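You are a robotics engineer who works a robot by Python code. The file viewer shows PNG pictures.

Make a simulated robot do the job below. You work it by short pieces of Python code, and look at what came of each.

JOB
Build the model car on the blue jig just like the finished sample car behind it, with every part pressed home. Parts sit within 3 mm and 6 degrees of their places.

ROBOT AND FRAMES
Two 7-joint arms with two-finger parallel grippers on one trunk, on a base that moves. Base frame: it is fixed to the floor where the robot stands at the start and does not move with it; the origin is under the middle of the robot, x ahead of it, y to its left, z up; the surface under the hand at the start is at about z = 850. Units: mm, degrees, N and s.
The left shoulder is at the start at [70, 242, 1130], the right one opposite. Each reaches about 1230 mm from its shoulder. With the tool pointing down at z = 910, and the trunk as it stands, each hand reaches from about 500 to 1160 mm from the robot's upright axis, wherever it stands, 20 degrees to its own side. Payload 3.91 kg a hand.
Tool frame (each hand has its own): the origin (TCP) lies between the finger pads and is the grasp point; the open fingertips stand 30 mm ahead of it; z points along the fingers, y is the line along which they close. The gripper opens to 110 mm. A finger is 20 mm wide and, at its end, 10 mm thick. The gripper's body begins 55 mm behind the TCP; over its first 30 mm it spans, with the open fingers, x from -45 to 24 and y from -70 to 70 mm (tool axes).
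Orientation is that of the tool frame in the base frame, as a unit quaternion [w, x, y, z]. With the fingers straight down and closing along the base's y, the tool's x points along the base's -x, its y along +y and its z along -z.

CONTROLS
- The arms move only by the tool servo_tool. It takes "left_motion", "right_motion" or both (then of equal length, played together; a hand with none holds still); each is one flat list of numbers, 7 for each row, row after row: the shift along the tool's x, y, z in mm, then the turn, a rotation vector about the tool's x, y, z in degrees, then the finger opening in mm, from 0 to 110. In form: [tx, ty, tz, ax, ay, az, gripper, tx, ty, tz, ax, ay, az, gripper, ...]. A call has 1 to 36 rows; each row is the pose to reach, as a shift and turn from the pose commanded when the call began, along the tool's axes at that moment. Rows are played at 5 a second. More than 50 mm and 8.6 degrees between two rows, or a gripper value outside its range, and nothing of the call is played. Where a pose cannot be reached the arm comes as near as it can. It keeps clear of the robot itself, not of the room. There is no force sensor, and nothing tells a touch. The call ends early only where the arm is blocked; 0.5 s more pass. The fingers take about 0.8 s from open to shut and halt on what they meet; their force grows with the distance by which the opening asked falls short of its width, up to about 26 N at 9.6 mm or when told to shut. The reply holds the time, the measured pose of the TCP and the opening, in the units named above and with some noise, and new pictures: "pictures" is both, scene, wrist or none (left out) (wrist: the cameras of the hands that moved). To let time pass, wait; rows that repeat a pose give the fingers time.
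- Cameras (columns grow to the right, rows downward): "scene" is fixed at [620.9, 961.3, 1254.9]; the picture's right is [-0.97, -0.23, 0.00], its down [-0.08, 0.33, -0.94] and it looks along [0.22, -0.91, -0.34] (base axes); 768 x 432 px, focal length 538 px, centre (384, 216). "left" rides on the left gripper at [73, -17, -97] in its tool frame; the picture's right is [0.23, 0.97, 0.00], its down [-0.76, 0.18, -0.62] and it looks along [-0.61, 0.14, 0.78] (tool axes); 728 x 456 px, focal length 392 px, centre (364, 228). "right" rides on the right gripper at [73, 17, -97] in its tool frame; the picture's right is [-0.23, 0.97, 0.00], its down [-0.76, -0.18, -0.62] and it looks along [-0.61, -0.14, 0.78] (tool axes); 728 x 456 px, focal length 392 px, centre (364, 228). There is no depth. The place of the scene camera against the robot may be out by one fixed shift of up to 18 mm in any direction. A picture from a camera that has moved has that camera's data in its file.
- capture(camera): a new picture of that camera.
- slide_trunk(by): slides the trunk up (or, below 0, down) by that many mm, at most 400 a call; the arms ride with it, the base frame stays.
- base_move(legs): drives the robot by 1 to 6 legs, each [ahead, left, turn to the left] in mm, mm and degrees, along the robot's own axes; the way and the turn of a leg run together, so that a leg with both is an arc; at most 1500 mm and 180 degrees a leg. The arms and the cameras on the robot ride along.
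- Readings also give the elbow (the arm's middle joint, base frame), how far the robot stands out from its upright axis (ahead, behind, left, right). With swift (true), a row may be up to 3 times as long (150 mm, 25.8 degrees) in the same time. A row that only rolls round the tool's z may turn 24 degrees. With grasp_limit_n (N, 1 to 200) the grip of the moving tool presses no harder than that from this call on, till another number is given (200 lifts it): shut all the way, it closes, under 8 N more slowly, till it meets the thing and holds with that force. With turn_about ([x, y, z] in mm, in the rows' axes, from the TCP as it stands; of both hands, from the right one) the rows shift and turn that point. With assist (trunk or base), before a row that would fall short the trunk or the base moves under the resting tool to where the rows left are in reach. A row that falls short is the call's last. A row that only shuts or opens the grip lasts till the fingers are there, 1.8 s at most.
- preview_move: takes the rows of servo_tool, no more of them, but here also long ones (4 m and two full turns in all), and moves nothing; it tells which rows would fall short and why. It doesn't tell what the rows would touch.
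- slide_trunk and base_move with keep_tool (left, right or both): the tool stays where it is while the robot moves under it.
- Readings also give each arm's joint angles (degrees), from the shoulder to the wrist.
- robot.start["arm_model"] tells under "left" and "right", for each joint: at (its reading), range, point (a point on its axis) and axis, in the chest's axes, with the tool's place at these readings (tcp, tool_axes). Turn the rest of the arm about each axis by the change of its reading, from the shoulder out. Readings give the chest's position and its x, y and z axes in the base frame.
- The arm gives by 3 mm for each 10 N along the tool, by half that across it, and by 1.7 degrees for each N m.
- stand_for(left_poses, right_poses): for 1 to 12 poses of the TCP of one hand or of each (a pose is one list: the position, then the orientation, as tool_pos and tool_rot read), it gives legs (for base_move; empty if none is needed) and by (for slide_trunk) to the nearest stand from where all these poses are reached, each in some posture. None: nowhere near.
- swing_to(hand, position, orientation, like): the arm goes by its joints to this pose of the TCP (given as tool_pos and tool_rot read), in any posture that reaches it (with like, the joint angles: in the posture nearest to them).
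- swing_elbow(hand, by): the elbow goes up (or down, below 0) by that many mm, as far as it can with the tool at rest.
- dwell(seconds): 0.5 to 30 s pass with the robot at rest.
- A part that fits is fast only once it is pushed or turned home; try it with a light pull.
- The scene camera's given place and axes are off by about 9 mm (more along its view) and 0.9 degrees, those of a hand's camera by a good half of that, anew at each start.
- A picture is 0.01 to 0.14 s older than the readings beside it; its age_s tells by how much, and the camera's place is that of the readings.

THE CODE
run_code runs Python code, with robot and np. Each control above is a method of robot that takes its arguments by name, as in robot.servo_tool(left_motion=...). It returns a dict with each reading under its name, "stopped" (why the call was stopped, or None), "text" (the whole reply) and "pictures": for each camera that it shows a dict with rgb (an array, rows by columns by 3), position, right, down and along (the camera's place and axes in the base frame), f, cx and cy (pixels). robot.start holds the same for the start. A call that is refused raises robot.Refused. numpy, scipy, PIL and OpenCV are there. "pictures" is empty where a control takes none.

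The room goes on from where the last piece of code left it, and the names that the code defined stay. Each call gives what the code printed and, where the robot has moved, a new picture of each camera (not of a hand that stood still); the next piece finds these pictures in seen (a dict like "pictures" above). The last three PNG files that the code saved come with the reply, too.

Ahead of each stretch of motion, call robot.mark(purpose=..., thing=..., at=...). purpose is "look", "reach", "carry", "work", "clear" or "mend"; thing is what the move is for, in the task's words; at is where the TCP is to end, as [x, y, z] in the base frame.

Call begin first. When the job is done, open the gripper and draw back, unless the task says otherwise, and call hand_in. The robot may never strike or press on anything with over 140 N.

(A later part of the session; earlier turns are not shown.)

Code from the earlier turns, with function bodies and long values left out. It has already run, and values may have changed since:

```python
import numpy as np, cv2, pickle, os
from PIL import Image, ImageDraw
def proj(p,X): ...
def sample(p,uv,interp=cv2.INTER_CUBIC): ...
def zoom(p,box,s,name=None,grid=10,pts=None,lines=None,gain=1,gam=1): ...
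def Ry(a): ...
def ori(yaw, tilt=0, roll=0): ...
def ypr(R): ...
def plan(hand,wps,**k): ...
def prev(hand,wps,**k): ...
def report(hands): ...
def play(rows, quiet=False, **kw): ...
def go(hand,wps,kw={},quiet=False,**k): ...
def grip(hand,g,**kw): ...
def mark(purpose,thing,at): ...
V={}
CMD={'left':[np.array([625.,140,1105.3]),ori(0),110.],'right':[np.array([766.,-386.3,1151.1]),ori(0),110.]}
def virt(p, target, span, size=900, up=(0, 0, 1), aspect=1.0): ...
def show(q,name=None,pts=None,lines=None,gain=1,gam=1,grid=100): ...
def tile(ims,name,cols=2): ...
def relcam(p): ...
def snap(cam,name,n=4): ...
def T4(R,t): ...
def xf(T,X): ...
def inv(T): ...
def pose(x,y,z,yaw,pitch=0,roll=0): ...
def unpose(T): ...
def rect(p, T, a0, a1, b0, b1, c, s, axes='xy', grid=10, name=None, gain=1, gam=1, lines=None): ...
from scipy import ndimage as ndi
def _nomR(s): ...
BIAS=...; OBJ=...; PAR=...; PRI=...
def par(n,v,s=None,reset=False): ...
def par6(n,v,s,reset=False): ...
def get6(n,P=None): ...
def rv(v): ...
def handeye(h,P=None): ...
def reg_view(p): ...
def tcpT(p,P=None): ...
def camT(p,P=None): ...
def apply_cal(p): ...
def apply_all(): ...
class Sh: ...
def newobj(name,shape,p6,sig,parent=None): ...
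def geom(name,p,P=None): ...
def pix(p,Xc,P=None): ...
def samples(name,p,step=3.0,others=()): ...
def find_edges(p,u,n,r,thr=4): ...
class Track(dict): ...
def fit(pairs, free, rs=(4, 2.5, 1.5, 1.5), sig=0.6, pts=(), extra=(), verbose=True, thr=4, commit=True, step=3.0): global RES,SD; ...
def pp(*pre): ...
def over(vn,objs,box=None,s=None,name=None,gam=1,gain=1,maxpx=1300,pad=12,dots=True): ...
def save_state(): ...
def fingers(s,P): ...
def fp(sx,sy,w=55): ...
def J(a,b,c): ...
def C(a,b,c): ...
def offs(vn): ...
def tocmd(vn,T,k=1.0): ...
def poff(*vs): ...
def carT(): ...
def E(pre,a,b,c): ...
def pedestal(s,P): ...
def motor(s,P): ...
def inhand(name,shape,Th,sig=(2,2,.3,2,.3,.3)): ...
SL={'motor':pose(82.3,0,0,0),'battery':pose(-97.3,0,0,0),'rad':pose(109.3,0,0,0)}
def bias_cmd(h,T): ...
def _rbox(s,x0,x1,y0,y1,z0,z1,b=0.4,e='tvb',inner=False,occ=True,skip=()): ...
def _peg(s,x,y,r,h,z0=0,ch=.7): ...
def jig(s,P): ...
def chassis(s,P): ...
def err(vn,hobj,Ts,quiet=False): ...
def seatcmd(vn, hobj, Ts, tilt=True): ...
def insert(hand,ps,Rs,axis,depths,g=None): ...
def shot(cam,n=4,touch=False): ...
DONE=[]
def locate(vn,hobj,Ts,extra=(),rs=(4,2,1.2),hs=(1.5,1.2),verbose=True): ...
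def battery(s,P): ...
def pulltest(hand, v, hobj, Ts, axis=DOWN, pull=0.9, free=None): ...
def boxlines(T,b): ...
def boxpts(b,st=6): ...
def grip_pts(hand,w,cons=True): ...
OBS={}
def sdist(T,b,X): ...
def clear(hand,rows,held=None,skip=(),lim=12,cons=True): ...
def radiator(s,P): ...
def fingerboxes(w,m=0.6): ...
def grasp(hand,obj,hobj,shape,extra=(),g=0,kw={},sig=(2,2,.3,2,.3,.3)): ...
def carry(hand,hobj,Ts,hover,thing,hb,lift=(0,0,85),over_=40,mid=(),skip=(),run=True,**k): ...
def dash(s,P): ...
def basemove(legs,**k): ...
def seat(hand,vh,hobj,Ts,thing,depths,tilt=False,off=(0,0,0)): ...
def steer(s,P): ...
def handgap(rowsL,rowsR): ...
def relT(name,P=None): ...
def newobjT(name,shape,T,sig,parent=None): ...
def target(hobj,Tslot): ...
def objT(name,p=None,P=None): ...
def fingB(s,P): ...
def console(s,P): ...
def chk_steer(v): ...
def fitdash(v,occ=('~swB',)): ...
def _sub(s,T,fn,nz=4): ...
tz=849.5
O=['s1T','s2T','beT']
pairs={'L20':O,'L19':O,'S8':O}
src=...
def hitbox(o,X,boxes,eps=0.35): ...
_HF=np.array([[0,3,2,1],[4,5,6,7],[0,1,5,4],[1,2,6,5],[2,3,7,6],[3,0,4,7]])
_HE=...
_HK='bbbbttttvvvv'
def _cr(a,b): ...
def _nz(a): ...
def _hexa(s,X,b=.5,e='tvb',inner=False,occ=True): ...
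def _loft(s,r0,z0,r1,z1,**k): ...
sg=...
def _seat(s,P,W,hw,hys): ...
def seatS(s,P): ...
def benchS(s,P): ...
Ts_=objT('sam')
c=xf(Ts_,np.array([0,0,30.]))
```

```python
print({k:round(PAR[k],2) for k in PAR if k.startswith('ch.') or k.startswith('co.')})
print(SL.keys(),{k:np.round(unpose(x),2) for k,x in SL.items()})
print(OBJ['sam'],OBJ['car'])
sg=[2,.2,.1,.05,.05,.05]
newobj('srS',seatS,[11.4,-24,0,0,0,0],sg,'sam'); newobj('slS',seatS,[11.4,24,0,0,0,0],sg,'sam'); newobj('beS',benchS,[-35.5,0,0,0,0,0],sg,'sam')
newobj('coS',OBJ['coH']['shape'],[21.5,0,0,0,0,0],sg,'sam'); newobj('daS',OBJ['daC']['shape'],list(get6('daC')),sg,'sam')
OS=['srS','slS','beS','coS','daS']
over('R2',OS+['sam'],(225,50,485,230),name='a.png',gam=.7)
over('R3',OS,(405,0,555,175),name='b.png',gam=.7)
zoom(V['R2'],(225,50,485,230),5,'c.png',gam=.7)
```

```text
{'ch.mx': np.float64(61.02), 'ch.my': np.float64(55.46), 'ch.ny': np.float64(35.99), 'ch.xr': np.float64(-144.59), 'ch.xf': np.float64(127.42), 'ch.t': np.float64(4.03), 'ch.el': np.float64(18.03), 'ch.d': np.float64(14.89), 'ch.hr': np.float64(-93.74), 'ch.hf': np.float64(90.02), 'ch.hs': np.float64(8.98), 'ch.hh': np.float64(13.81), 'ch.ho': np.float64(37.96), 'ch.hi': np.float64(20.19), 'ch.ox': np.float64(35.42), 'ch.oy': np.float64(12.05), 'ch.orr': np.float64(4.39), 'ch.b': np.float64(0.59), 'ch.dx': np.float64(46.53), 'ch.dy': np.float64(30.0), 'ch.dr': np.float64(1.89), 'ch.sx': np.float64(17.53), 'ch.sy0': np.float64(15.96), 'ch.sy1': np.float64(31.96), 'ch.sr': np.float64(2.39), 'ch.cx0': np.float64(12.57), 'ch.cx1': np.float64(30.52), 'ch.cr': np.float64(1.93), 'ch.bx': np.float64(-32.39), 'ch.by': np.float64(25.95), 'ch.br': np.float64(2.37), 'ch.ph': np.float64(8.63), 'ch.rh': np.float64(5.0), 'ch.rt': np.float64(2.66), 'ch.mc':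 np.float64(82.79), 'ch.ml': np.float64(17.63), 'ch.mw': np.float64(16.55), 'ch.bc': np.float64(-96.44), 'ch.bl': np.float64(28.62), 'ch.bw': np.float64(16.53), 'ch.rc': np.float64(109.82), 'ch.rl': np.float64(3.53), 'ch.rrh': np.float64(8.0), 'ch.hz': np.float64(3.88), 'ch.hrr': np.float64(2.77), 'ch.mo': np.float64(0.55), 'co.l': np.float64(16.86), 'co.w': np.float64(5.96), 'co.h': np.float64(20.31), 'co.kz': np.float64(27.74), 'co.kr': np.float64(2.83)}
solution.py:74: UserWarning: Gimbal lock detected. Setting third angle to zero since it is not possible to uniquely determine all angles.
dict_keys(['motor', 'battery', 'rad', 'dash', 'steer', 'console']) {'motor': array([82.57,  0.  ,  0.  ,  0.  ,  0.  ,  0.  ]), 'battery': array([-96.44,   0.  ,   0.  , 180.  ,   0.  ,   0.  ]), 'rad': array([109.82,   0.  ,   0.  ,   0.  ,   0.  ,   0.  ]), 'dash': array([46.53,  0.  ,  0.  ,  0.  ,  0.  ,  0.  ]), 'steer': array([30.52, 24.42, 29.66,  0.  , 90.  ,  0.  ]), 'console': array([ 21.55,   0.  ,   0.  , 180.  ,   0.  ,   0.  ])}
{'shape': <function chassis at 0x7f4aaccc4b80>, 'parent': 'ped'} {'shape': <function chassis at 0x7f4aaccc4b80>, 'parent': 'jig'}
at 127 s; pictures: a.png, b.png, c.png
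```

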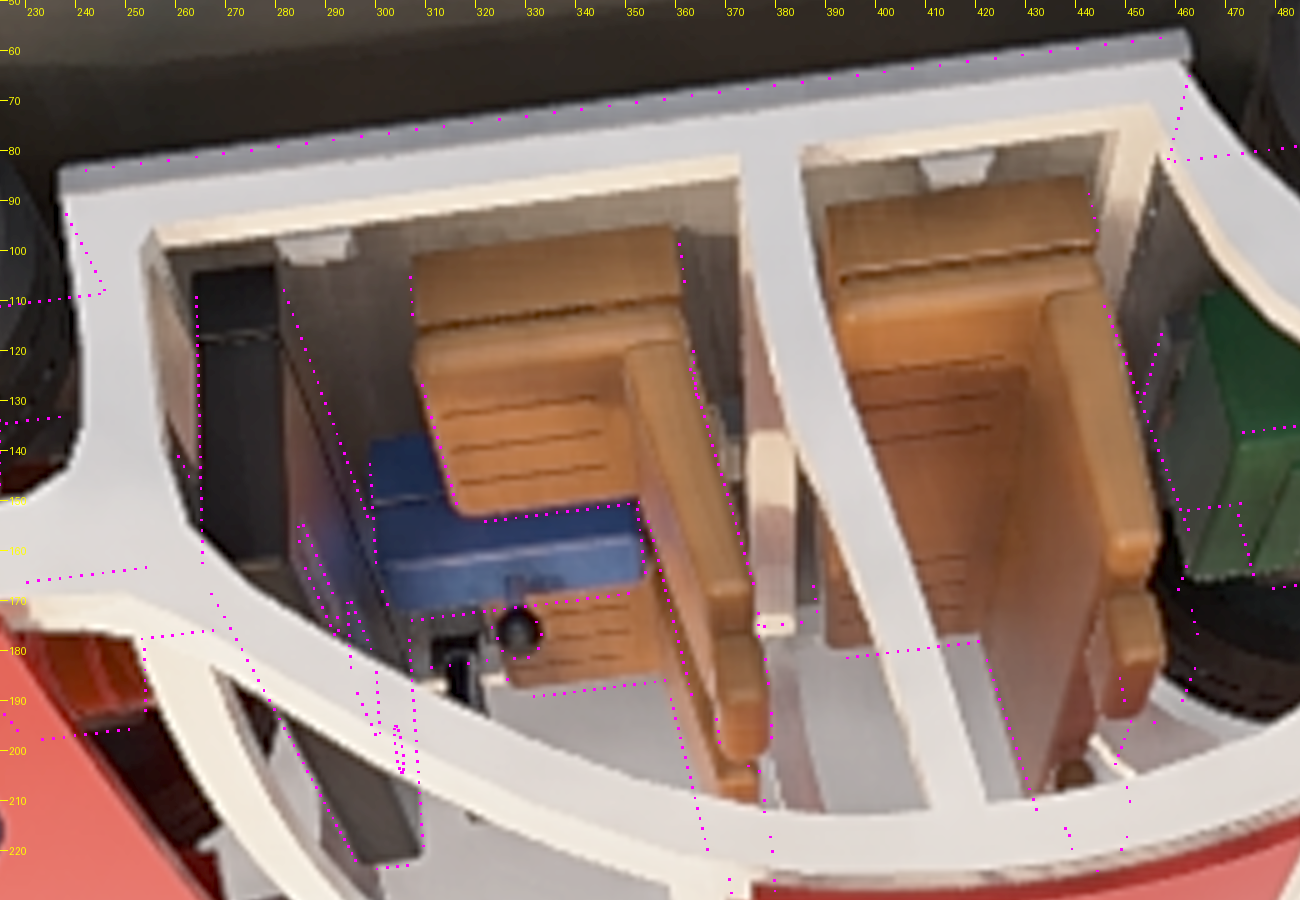

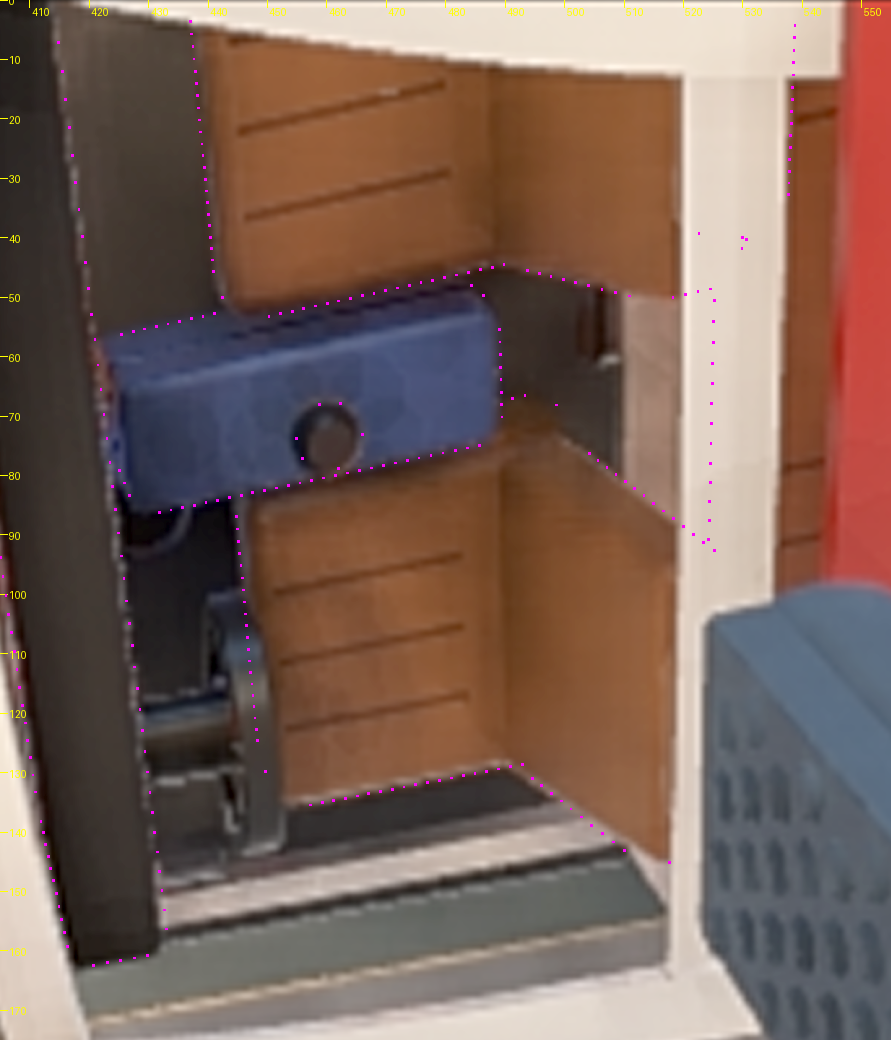

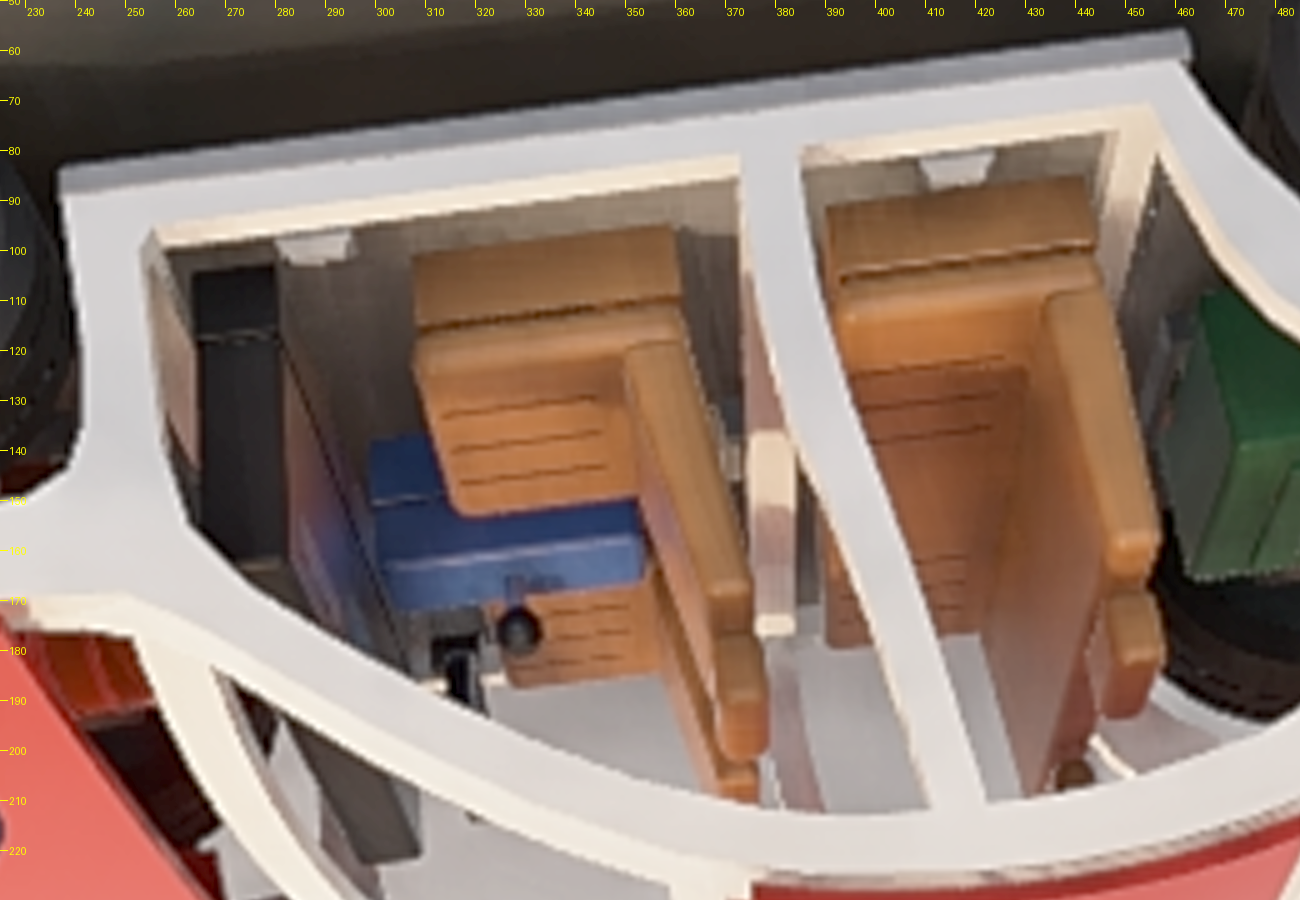

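```python
for k in ['b0','b1','t0','t1','bh','dw1','k0','k1','hh']: PAR['be.'+k]=PAR['st.'+k]; PRI['be.'+k]=(PAR['st.'+k],2.5)
def _seat(s,P,W,hw,hys,q):
    L=P['st.L']; r=(-L,L,-W,W)
    s.loft(r,0,r,P['st.h0'],b=.5,e='vb')
    s.loft(r,P['st.h0']-1,r,P['st.h1'],b=P['st.bc'],e='t')
    w0=W-P['st.dw0'];w1=W-P[q+'dw1']
    s.loft((P[q+'b0'],P[q+'b1'],-w0,w0),16,(P[q+'t0'],P[q+'t1'],-w1,w1),P[q+'bh'],b=P['st.bb'],e='tv')
    for y in hys:
        r=(P[q+'k0'],P[q+'k1'],y-hw,y+hw); s.loft(r,P[q+'bh'],r,P[q+'hh'],b=P['st.hb'],e='tv')
def seatS(s,P): _seat(s,P,P['st.W'],P['st.hw'],[0],'st.')
def benchS(s,P): _seat(s,P,P['st.WB'],P['st.hwB'],[-P['st.hy'],P['st.hy']],'be.')
for o in('s1T','s2T','srS','slS'): OBJ[o]['shape']=seatS
for o in('beT','beS'): OBJ[o]['shape']=benchS
def plateside(s,P):
    x0,x1,y=-P['ch.mx']+P['ch.mo'],P['ch.mx']+P['ch.mo'],-P['ch.my']
    s.line((x0,y+.2,-P['ch.t']+.1),(x1,y+.2,-P['ch.t']+.1))
    for x in(x0,x1): s.line((x,y,-P['ch.t']+.5),(x,y,-.5))
newobj('plS',plateside,[0]*6,[1e-3]*6,'sam')
V['R2']['mask']=[[(371,60),(387,60),(387,135),(425,215),(408,215),(385,180),(373,180)],[(225,150),(262,152),(310,186),(370,210),(430,210),(490,190),(490,260),(225,260)],[(444,70),(470,70),(490,110),(490,125),(447,125)]]
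V['R3']['mask']=[[(400,0),(555,0),(555,16),(500,14),(400,3)],[(518,0),(728,0),(728,456),(518,456)],[(0,0),(413,0),(420,200),(0,200)]]
for k,v_ in [('be.k0',-15),('be.k1',-9),('be.t0',-17),('be.t1',-10)]: PAR[k]=v_
pr={'R2':OS+['plS'],'R3':['srS','slS','coS','daS'],'L20':O,'L19':O,'S8':O}
for k in 'xyz': 
    for vn in('R2','R3'): PRI['v_%s.%s'%(vn,k)]=(PRI['v_%s.%s'%(vn,k)][0],1.2)
fit(pr,['v_R2.','v_R3.','srS.x','slS.x','beS.x','st.','be.','s1T.','s2T.','beT.','v_L19.','v_L20.'],rs=(3,2,1.5,1.2),thr=3)
pp('v_R2.','v_R3.','srS.x','slS.x','beS.x','st.','be.','s1T.','s2T.','beT.')
over('R2',OS+['plS'],(225,50,485,230),name='a.png',gam=.7)
over('R3',OS,(405,0,555,175),name='b.png',gam=.7)
over('L20',O,(95,0,425,240),name='c.png')
```

```text
R2/srS 70/74 0.19 | R2/slS 18/18 0.35 | R2/beS 62/68 0.21 | R2/coS 37/38 0.41 | R2/daS 49/50 0.45 | R2/plS 39/39 0.07 | R3/srS 27/36 0.41 | R3/slS 33/41 0.14 | R3/coS 39/39 0.12 | R3/daS 42/42 0.20 | L20/s1T 67/67 0.09 | L20/s2T 72/72 0.18 | L20/beT 134/135 0.08 | L19/s1T 37/37 0.09 | L19/beT 48/48 0.12 | S8/s1T 26/27 0.34 | S8/s2T 12/14 0.16 | S8/beT 38/41 0.29
v_R2. x=-0.67(0.28) y=-0.40(0.26) z=0.61(0.34) a=-0.04(0.08) b=-0.14(0.10) c=-0.07(0.08)
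v_R3. x=-0.22(0.28) y=0.61(0.21) z=-0.37(0.47) a=-0.07(0.10) b=0.00(0.11) c=0.03(0.08)
srS.x =11.11(0.12)
slS.x =11.16(0.15)
beS.x =-36.11(0.20)
st. L=15.36(0.06) W=15.95(0.08) h0=10.00(1.00) h1=15.83(0.26) bc=1.29(0.42) b0=-14.96(0.23) b1=-6.83(0.23) t0=-18.62(0.27) t1=-12.82(0.25) bh=48.57(0.40) bb=1.69(0.38) dw0=0.08(0.20) dw1=2.35(0.21) hw=7.96(0.23) k0=-18.68(0.18) k1=-13.14(0.27) hh=57.80(0.34) hb=1.59(0.43) WB=39.81(0.10) hy=21.97(0.14) hwB=8.15(0.17)
be. b0=-15.13(0.39) b1=-7.19(0.37) t0=-15.15(0.28) t1=-9.27(0.22) bh=47.43(0.36) dw1=1.90(0.28) k0=-15.07(0.27) k1=-9.26(0.19) hh=57.58(0.31)
s1T. x=1151.05(0.35) y=347.90(0.34) z=849.19(0.29) a=144.54(0.37) b=-0.01(0.05) c=0.00(0.05)
s2T. x=1158.51(0.42) y=196.97(0.50) z=849.30(0.35) a=-79.09(0.45) b=-0.01(0.05) c=-0.00(0.05)
beT. x=1087.89(0.32) y=260.72(0.39) z=849.10(0.28) a=-31.95(0.14) b=0.00(0.05) c=0.01(0.05)
at 127 s; pictures: a.png, b.png, c.png
```

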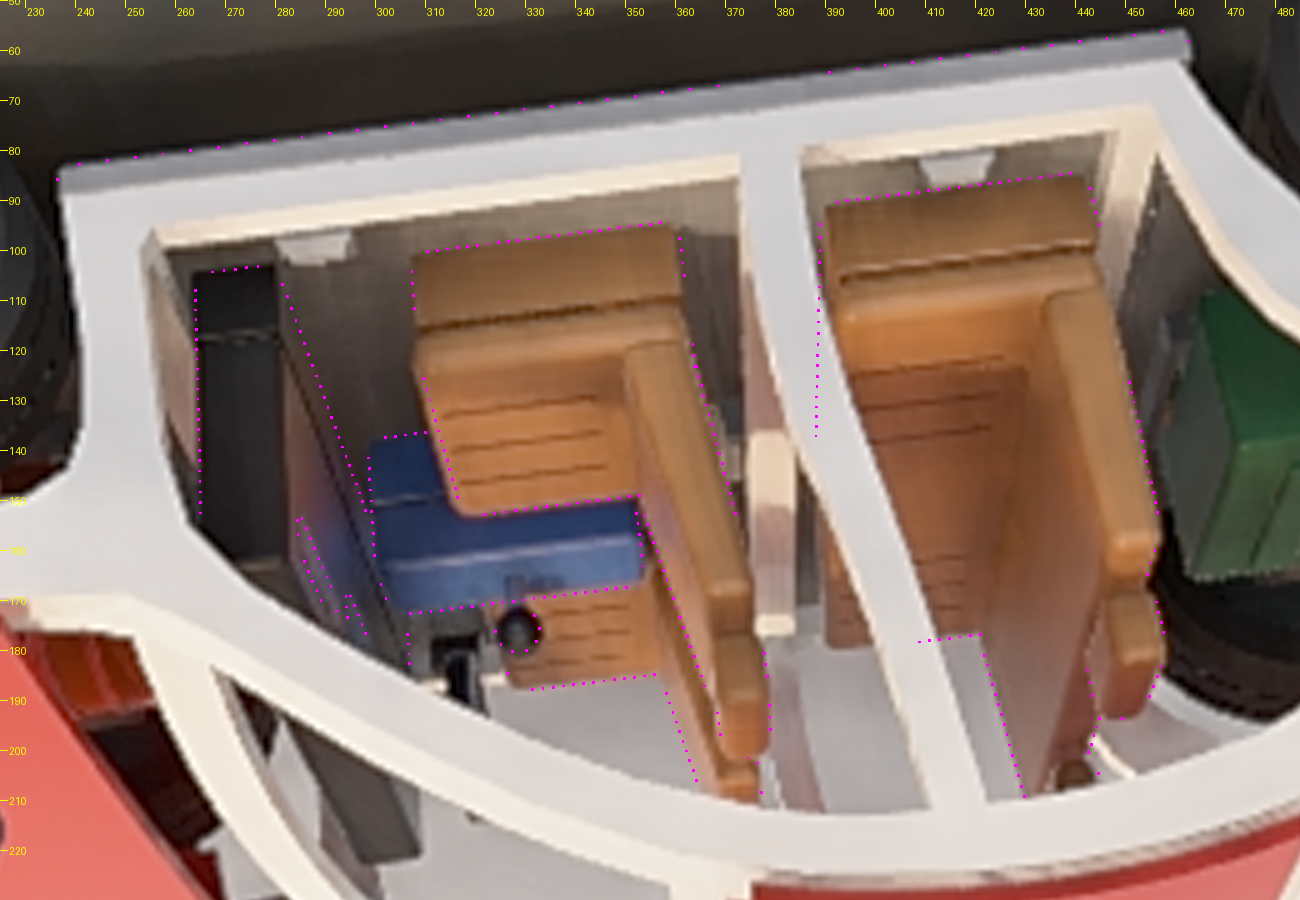

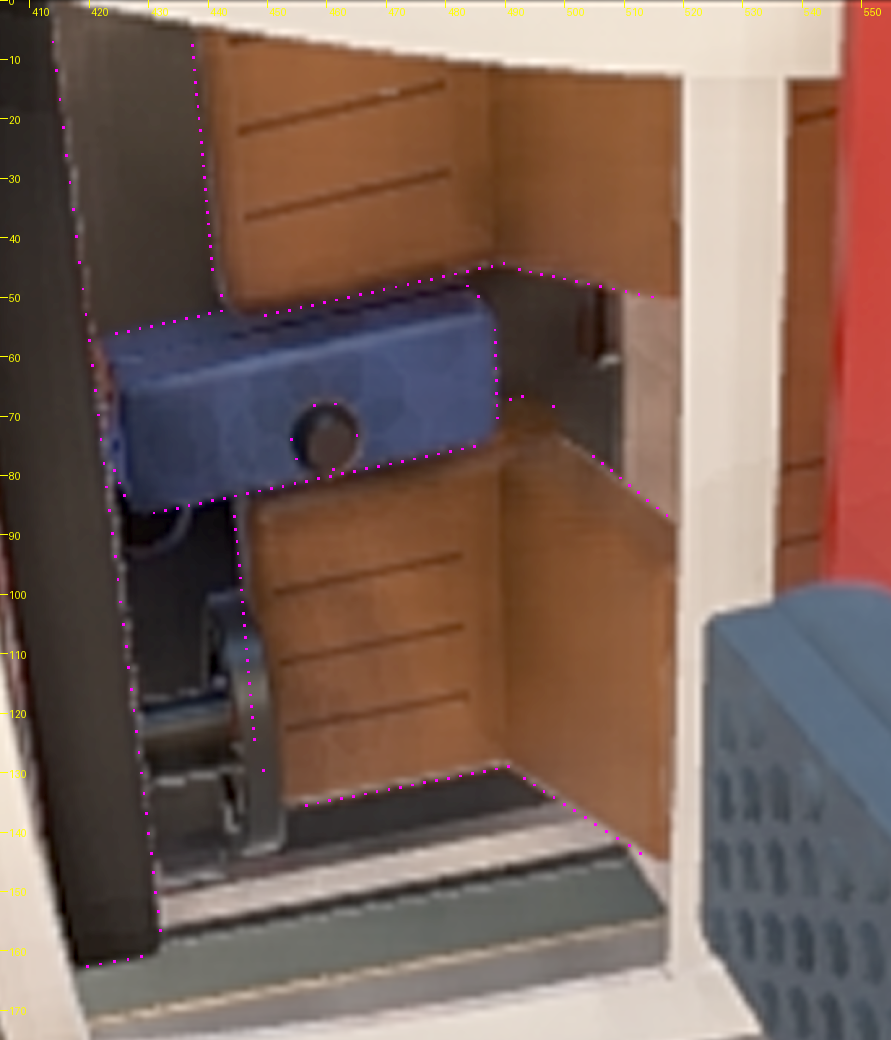

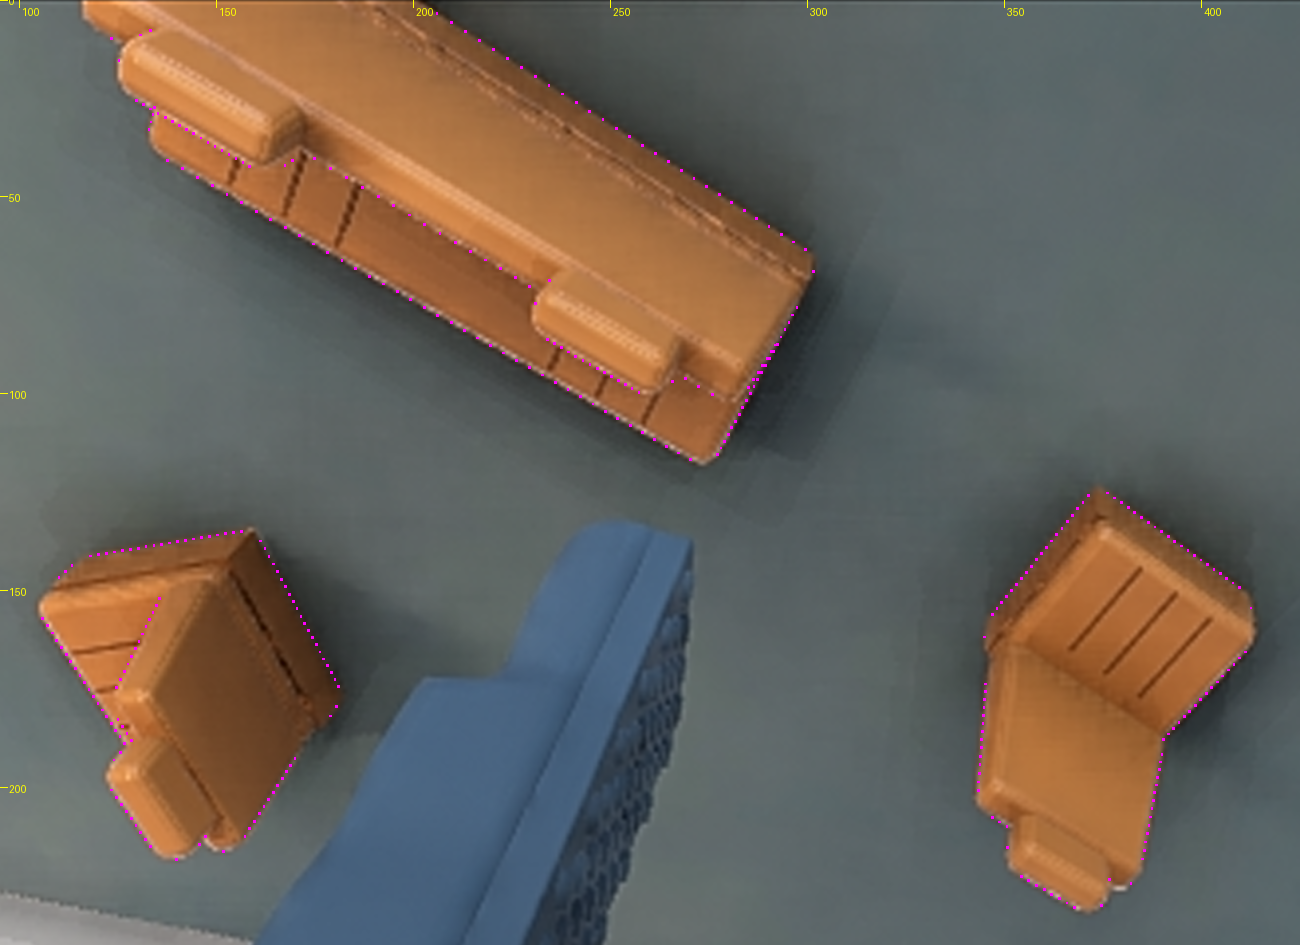

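```python
I1=rect(V['R2'],objT('sam'),-60,60,-4,62,-40,11,axes='xz',grid=5,gam=.7)
I1.save('a.png')
p=V['R2']; T=objT('sam')
for zz,yy,nm in[(5,-40,'base'),(13,-40,'cush'),(5,-42,'dash'),(-2,-55.4,'plate')]:
    xs=np.arange(-70,70,.1); X=xf(T,np.stack([xs,xs*0+yy,xs*0+zz],1)); pr_=0
    for dz in(-1,0,1): pr_=pr_+sample(p,proj(p,X+[0,0,dz])[None]).astype(float)[0]/3
    g=np.linalg.norm(ndi.gaussian_filter1d(pr_,4,axis=0,order=1),axis=1)*10
    pk=[(round(xs[i],1),round(g[i])) for i in range(1,len(g)-1) if g[i]>g[i-1] and g[i]>=g[i+1] and g[i]>12]
    print(nm,[(float(a),b) for a,b in pk])
```

```text
base [(-63.0, 24), (-60.8, 190), (-58.9, 19), (-57.2, 169), (-55.8, 16), (-52.5, 100), (-21.1, 38), (-20.1, 24), (-18.9, 201), (-10.8, 200), (-3.6, 41), (26.4, 18), (41.7, 38), (51.8, 67), (53.2, 74), (54.6, 18), (56.6, 118), (63.1, 14), (64.5, 281)]
cush [(-65.0, 23), (-62.6, 234), (-53.9, 76), (-50.2, 46), (-49.0, 21), (-20.3, 22), (-19.0, 207), (-11.8, 130), (-10.0, 100), (-3.3, 45), (-1.7, 15), (26.5, 36), (41.7, 23), (51.3, 135), (52.5, 14), (55.7, 123), (62.7, 16), (64.1, 245), (66.4, 18)]
dash [(-69.6, 27), (-68.6, 12), (-61.9, 22), (-59.7, 189), (-57.3, 168), (-52.4, 104), (-20.8, 47), (-19.9, 14), (-18.7, 175), (-10.8, 168), (-6.1, 19), (-3.6, 36), (41.2, 42), (51.3, 56), (53.0, 71), (54.3, 14), (56.1, 133), (62.6, 23), (63.9, 293)]
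plate [(-60.6, 147), (-19.0, 14), (61.4, 151), (65.3, 12), (68.2, 21)]
at 127 s; pictures: a.png
```

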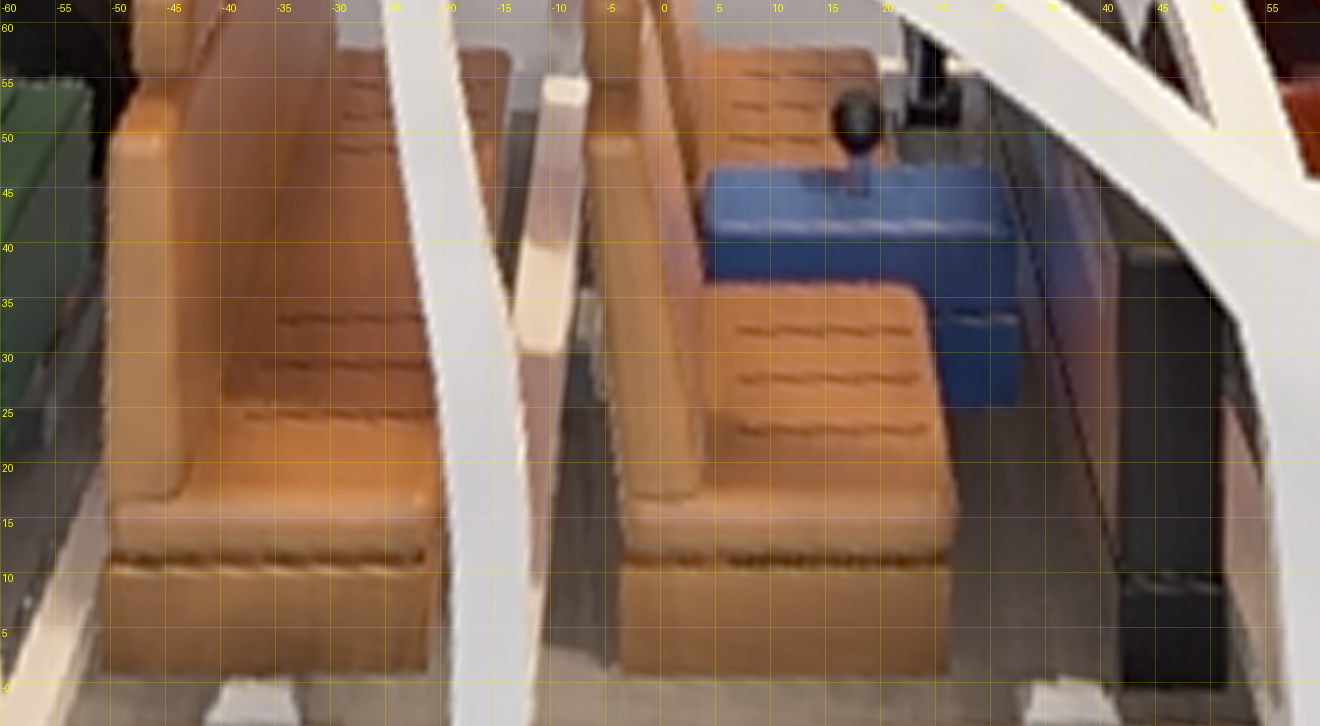

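```python
print(OBJ['coH'],{k:(round(PAR[k],2),np.round(PRI[k],2).tolist()) for k in PAR if k.startswith('coH.')})
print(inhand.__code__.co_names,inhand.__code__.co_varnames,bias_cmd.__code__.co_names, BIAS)
PAR['st.L']=15.1; PRI['st.L']=(15.1,.1)
SL['seatR']=pose(11.5,-24,0,0); SL['seatL']=pose(11.5,24,0,0); SL['bench']=pose(-35.45,0,0,0)
newobj('coC',OBJ['coH']['shape'],[21.5,0,0,0,0,0],[.3,.3,.1,.5,.5,.5],'car'); DONE.append('coC')
OBS['car'][1].append((4.5,38.5,-6,6,0,20.5)); OBS['car'][1].append((18,25,-3.5,3.5,0,31))
for o in('s1T','s2T'): OBS[o]=(objT(o),[(-15,15,-16,16,0,16),(-19,-7,-16,16,16,58)])
OBS['beT']=(objT('beT'),[(-15,15,-40,40,0,16),(-15,-7,-40,40,16,48),(-15,-9,14,30,48,58),(-15,-9,-30,-14,48,58)])
def backgrip(lean,xc,side,ztip=17.5):
    # tool pose in the seat's frame; side=+90: camera looks toward the seat's left
    R=Ry(-lean)@ori(side); tip=np.array([xc,0,ztip]); return T4(R,tip-R[:,2]*30)
GB=backgrip(1.0,-11.05,90)
Tg=objT('beT')@GB; print(np.round(Tg[:3,3],1),ypr(Tg[:3,:3]))
p0,R0,g0=CMD['left']
pg,Rg=bias_cmd('left',Tg)
w=[(p0+[0,0,75],R0,17,35),(pg+[-60,-45,105],Rg,26),(pg+[0,0,45],Rg,26,30)]
print(prev('left',w,blend=40)); clear('left',plan('left',w,blend=40))
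```

```text
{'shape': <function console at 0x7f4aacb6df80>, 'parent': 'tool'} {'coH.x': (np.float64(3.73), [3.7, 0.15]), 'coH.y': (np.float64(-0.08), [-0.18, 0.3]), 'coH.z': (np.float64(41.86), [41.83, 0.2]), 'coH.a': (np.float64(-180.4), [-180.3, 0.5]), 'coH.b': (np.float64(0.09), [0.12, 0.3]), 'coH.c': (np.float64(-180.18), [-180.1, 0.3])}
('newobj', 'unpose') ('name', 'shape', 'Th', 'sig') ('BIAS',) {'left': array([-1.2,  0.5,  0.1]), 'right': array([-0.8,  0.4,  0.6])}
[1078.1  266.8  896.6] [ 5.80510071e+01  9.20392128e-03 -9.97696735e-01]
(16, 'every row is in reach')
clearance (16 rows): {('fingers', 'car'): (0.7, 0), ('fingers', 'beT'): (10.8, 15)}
at 127 s; pictures: scene
```

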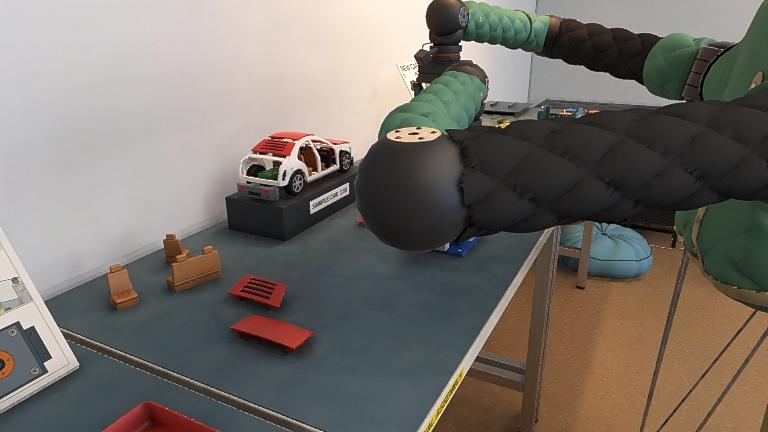

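```python
p0,R0,g0=CMD['left']; Xc_=objT('car')[:3,0]
mark('clear','console',p0+[0,0,70])
play({'left':[(p0-[0,0,.9],R0,18),(p0-[0,0,.9],R0,18)]},quiet=True)
mark('reach','rear bench',pg)
w=[(p0+[0,0,75]-4*Xc_,R0,20,35),(pg+[-60,-45,105],Rg,26),(pg+[0,0,45],Rg,26,30)]
go('left',w,blend=30)
vn=shot('left',5); print(vn)
fit({vn:['beT','s1T','s2T']},['v_'+vn+'.'],rs=(6,3,2),thr=3)
fit({vn:O,'L20':O,'L19':O,'S8':O},['v_'+vn+'.','be.','beT.','s1T.','s2T.','v_L19.','v_L20.'],rs=(2,1.5,1.2),thr=3); poff(vn); pp('be.','beT.')
over(vn,O,name='a.png')
```

```text
left at [1077.2  268.8  941. ] ypr [58.06  0.42 -0.89] w 25.7 | meas-cmd [-2.07  2.46 -0.49] [ 0.41 -0.13  0.01] q [86.3, 37.5, -83.0, 75.1, -94.8, 92.5, -84.6]
L33
L33/beT 121/121 0.32 | L33/s2T 103/103 0.26
L33/s2T 108/112 0.19 | L33/beT 122/123 0.09 | L20/s1T 68/68 0.11 | L20/s2T 72/72 0.18 | L20/beT 137/137 0.22 | L19/s1T 36/36 0.08 | L19/beT 48/48 0.14 | S8/s1T 25/26 0.41 | S8/s2T 12/14 0.21 | S8/beT 36/41 0.39
L33 true-cmd [-2.88  1.24 -0.32] [ 0.34 -0.01 -0.01]
be. b0=-15.84(0.21) b1=-8.02(0.28) t0=-16.00(0.11) t1=-9.89(0.21) bh=48.41(0.36) dw1=2.40(0.27) k0=-15.88(0.11) k1=-9.81(0.16) hh=58.34(0.28)
beT. x=1088.39(0.27) y=260.62(0.30) z=849.01(0.24) a=-31.92(0.10) b=0.01(0.05) c=0.00(0.05)
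at 132 s; pictures: scene, left, a.png
```

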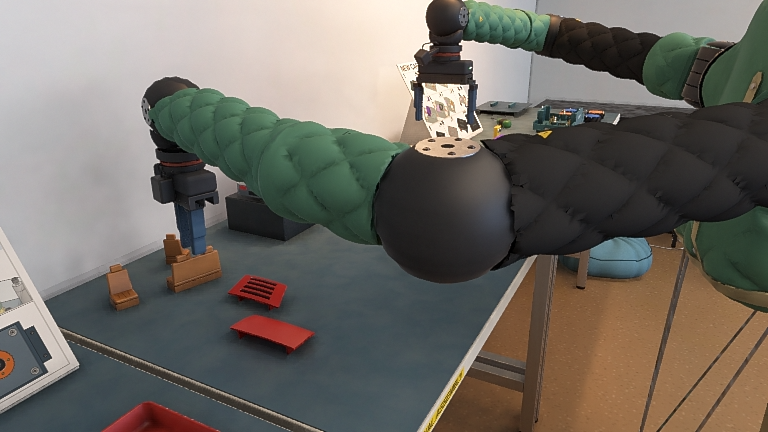

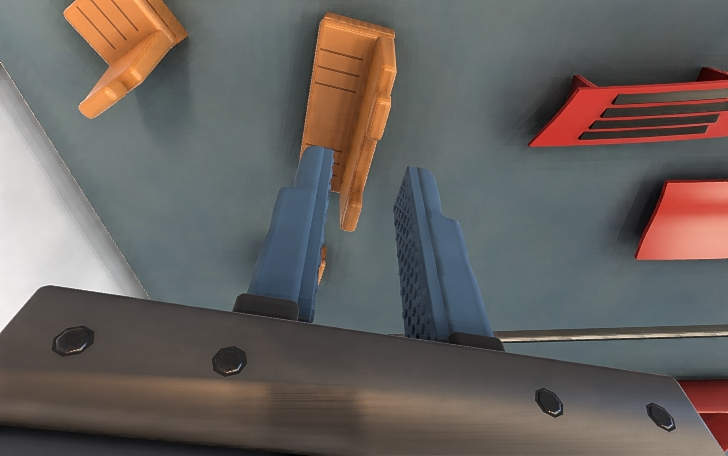

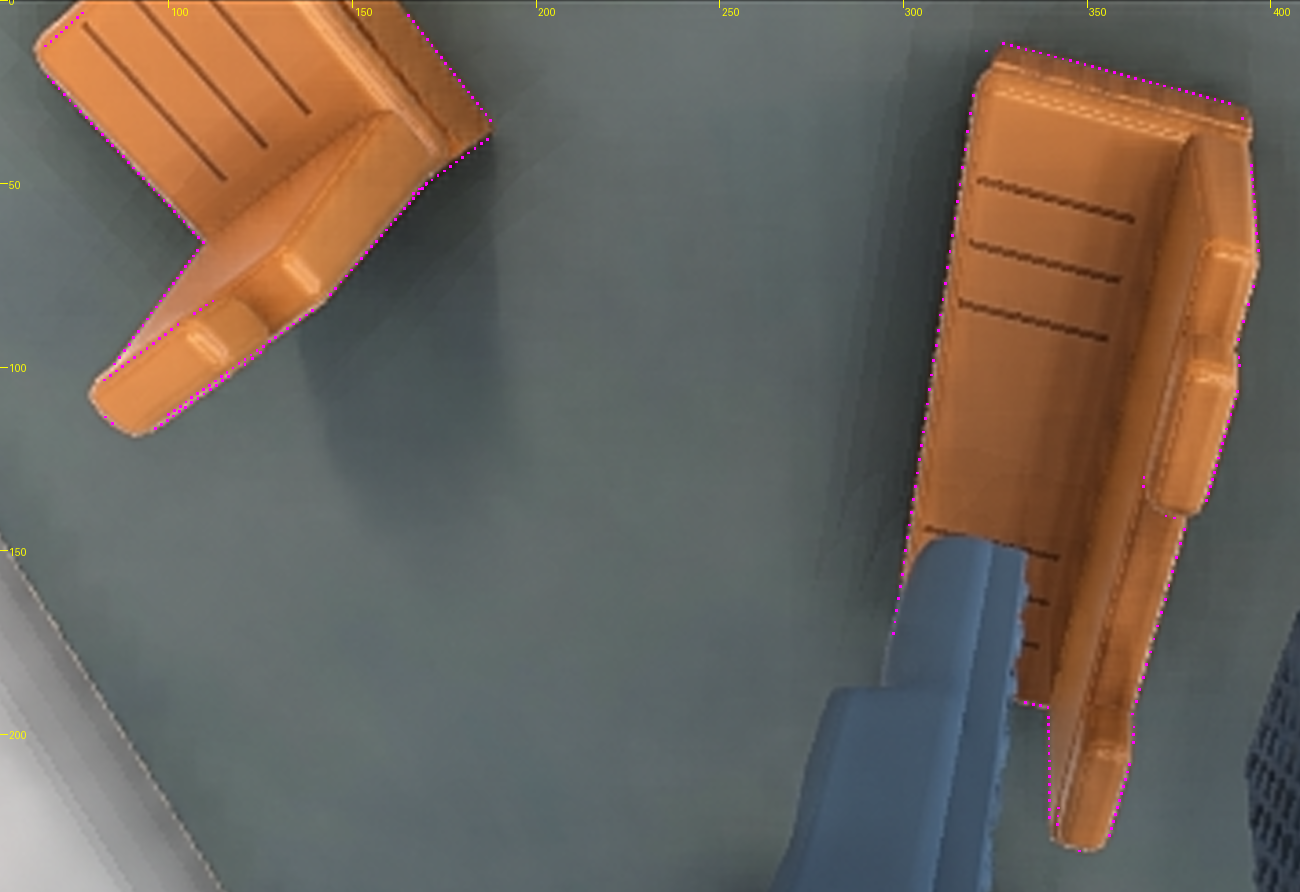

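```python
par('st.Lc',15.2,.6); PRI['st.L']=(15.2,.6); par('st.dc',0,.5); par('st.bs',.5,.4)
def _seat(s,P,W,hw,hys,q):
    L=P['st.L']; r=(-L,L,-W,W)
    s.loft(r,0,r,P['st.h0'],b=P['st.bs'],e='vb')
    L=P['st.Lc']; Wc=W+P['st.dc']; r=(-L,L,-Wc,Wc)
    s.loft(r,P['st.h0']-1,r,P['st.h1'],b=P['st.bc'],e='t')
    w0=W-P['st.dw0'];w1=W-P[q+'dw1']
    s.loft((P[q+'b0'],P[q+'b1'],-w0,w0),16,(P[q+'t0'],P[q+'t1'],-w1,w1),P[q+'bh'],b=P['st.bb'],e='tv')
    for y in hys:
        r=(P[q+'k0'],P[q+'k1'],y-hw,y+hw); s.loft(r,P[q+'bh'],r,P[q+'hh'],b=P['st.hb'],e='tv')
fit({'L33':O,'L20':O,'L19':O,'S8':O},['v_L33.','st.','be.','beT.','s1T.','s2T.','v_L19.','v_L20.'],rs=(2,1.5,1.2,1.2),thr=3); poff('L33'); pp('st.','be.','beT.','s1T.','s2T.')
tile([over('L33',O,(290,0,410,120),s=6),zoom(V['L33'],(290,0,410,120),6),over('L33',O,(55,0,195,120),s=5),zoom(V['L33'],(55,0,195,120),5)],'a.png')
```

```text
L33/s1T 3/3 0.18 | L33/s2T 106/106 0.10 | L33/beT 125/126 0.09 | L20/s1T 68/68 0.08 | L20/s2T 74/74 0.11 | L20/beT 139/139 0.09 | L19/s1T 37/37 0.08 | L19/beT 48/48 0.11 | S8/s1T 24/25 0.22 | S8/s2T 11/13 0.18 | S8/beT 38/41 0.28
L33 true-cmd [-2.68  0.64 -0.78] [ 0.26 -0.    0.  ]
st. L=15.12(0.12) W=16.03(0.12) h0=10.00(1.00) h1=15.37(0.38) bc=1.50(0.46) b0=-15.12(0.17) b1=-7.22(0.17) t0=-19.28(0.13) t1=-13.05(0.18) bh=49.00(0.41) bb=1.81(0.38) dw0=0.06(0.23) dw1=2.55(0.24) hw=8.00(0.21) k0=-19.07(0.12) k1=-13.25(0.12) hh=57.89(0.33) hb=1.78(0.36) WB=39.99(0.14) hy=22.01(0.12) hwB=8.07(0.14) Lc=15.91(0.10) dc=0.01(0.16) bs=0.14(0.33)
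be. b0=-14.99(0.27) b1=-7.40(0.31) t0=-15.30(0.13) t1=-9.11(0.21) bh=47.53(0.37) dw1=2.20(0.29) k0=-15.15(0.13) k1=-9.11(0.17) hh=57.77(0.35)
beT. x=1087.98(0.28) y=260.44(0.32) z=849.10(0.25) a=-31.92(0.10) b=0.00(0.05) c=0.00(0.05)
s1T. x=1151.23(0.32) y=347.89(0.29) z=849.31(0.28) a=144.40(0.37) b=0.00(0.05) c=-0.00(0.05)
s2T. x=1158.98(0.33) y=196.44(0.39) z=849.27(0.27) a=-78.59(0.22) b=-0.00(0.05) c=0.00(0.05)
at 132 s; pictures: a.png
```

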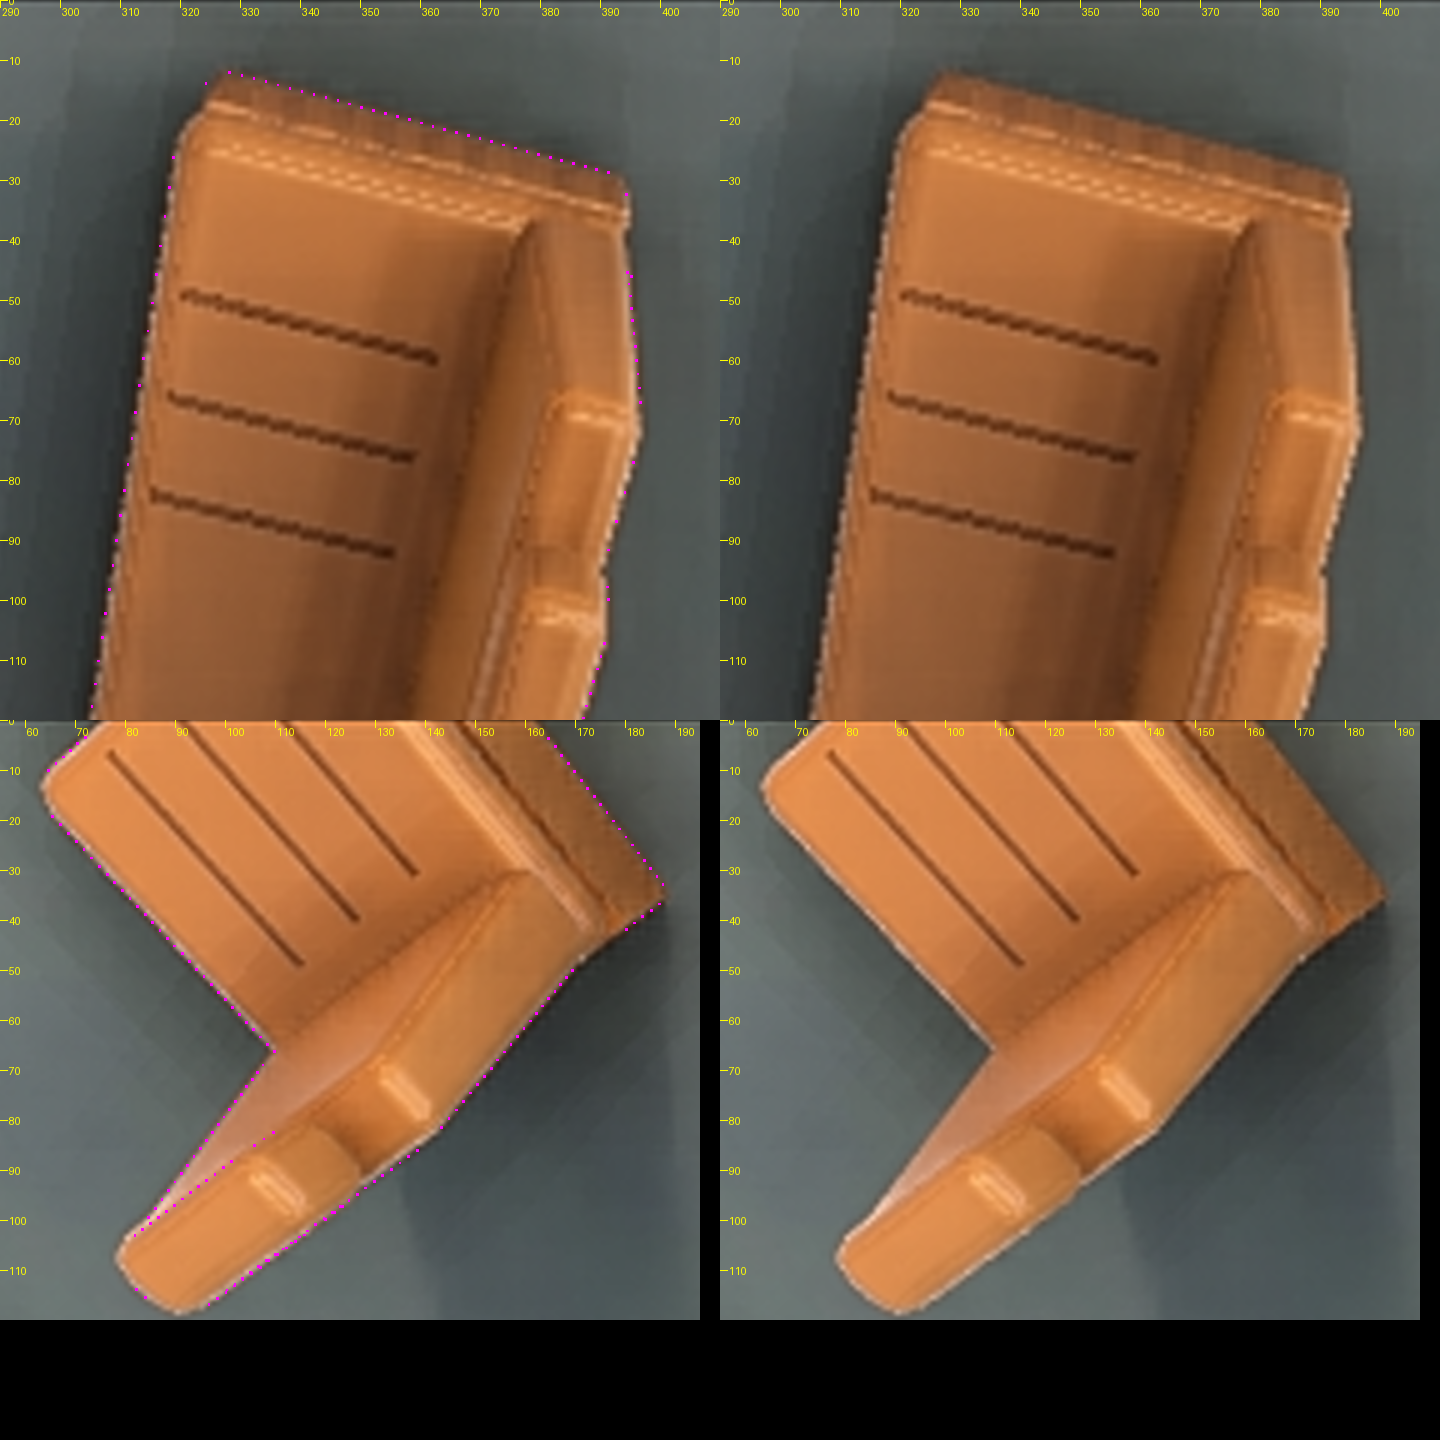

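```python
def _seat(s,P,W,hw,hys,q):
    L=P['st.L']; r=(-L,L,-W,W)
    s.loft(r,0,r,P['st.h0'],b=.3,e='vb')
    Wc=W+P['st.dc']; r=(-L,P['st.Lc'],-Wc,Wc)
    s.loft(r,P['st.h0']+1,r,P['st.h1'],b=P['st.bc'],e='t')
    w0=W-P['st.dw0'];w1=W-P[q+'dw1']
    s.loft((P[q+'b0'],P[q+'b1'],-w0,w0),16,(P[q+'t0'],P[q+'t1'],-w1,w1),P[q+'bh'],b=P['st.bb'],e='tv')
    for y in hys:
        r=(P[q+'k0'],P[q+'k1'],y-hw,y+hw); s.loft(r,P[q+'bh'],r,P[q+'hh'],b=P['st.hb'],e='tv')
GB=backgrip(1.2,-11.15,90,ztip=18)
pg,Rg=tocmd('L33',objT('beT')@GB); print(np.round(pg,1),ypr(Rg))
mark('reach','rear bench',pg)
go('left',[(pg+[0,0,25],Rg,22,25),(pg,Rg,18,20)],blend=8)
v0,v1=grasp('left','beT','beH',benchS,extra=['s2T'],sig=(1,1,.4,1,.5,2))
print(np.round(unpose(inv(objT('beT'))@objT('beH',V[v1])),2))
tile([over(v0,['beT']),over(v1,['beH'])],'a.png')
```

```text
[1080.7  266.   897.9] [58.07752105 -0.22150389 -1.33240205]
left at [1077.9  269.3  897.9] ypr [58.15 -0.26 -1.17] w 18.2 | meas-cmd [-2.77  3.27  0.03] [0.06 0.16 0.07] q [85.0, 37.4, -85.2, 74.6, -94.6, 88.9, -84.9]
L34/beT 115/116 0.10 | L34/s2T 146/147 0.12
L34 true-cmd [-2.86  0.79 -0.06] [-0.04  0.04 -0.03]
left at [1077.9  269.   898. ] ypr [58.15 -0.26 -1.17] w 6.4 | meas-cmd [-2.77  2.97  0.13] [0.06 0.16 0.07] q [84.9, 37.4, -85.2, 74.5, -94.6, 88.9, -84.9]
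L34 L35 before [  -0.21  -10.88   48.98  -90.03   -1.33 -179.72]
L35/beH 111/111 0.08
beH. x=-0.18(0.08) y=-10.83(0.05) z=49.10(0.21) a=-90.10(0.08) b=-1.37(0.11) c=-179.79(0.17)
[ 0.45  0.76 -0.1   0.09  0.11  0.01]
at 134 s; pictures: scene, left, a.png
```

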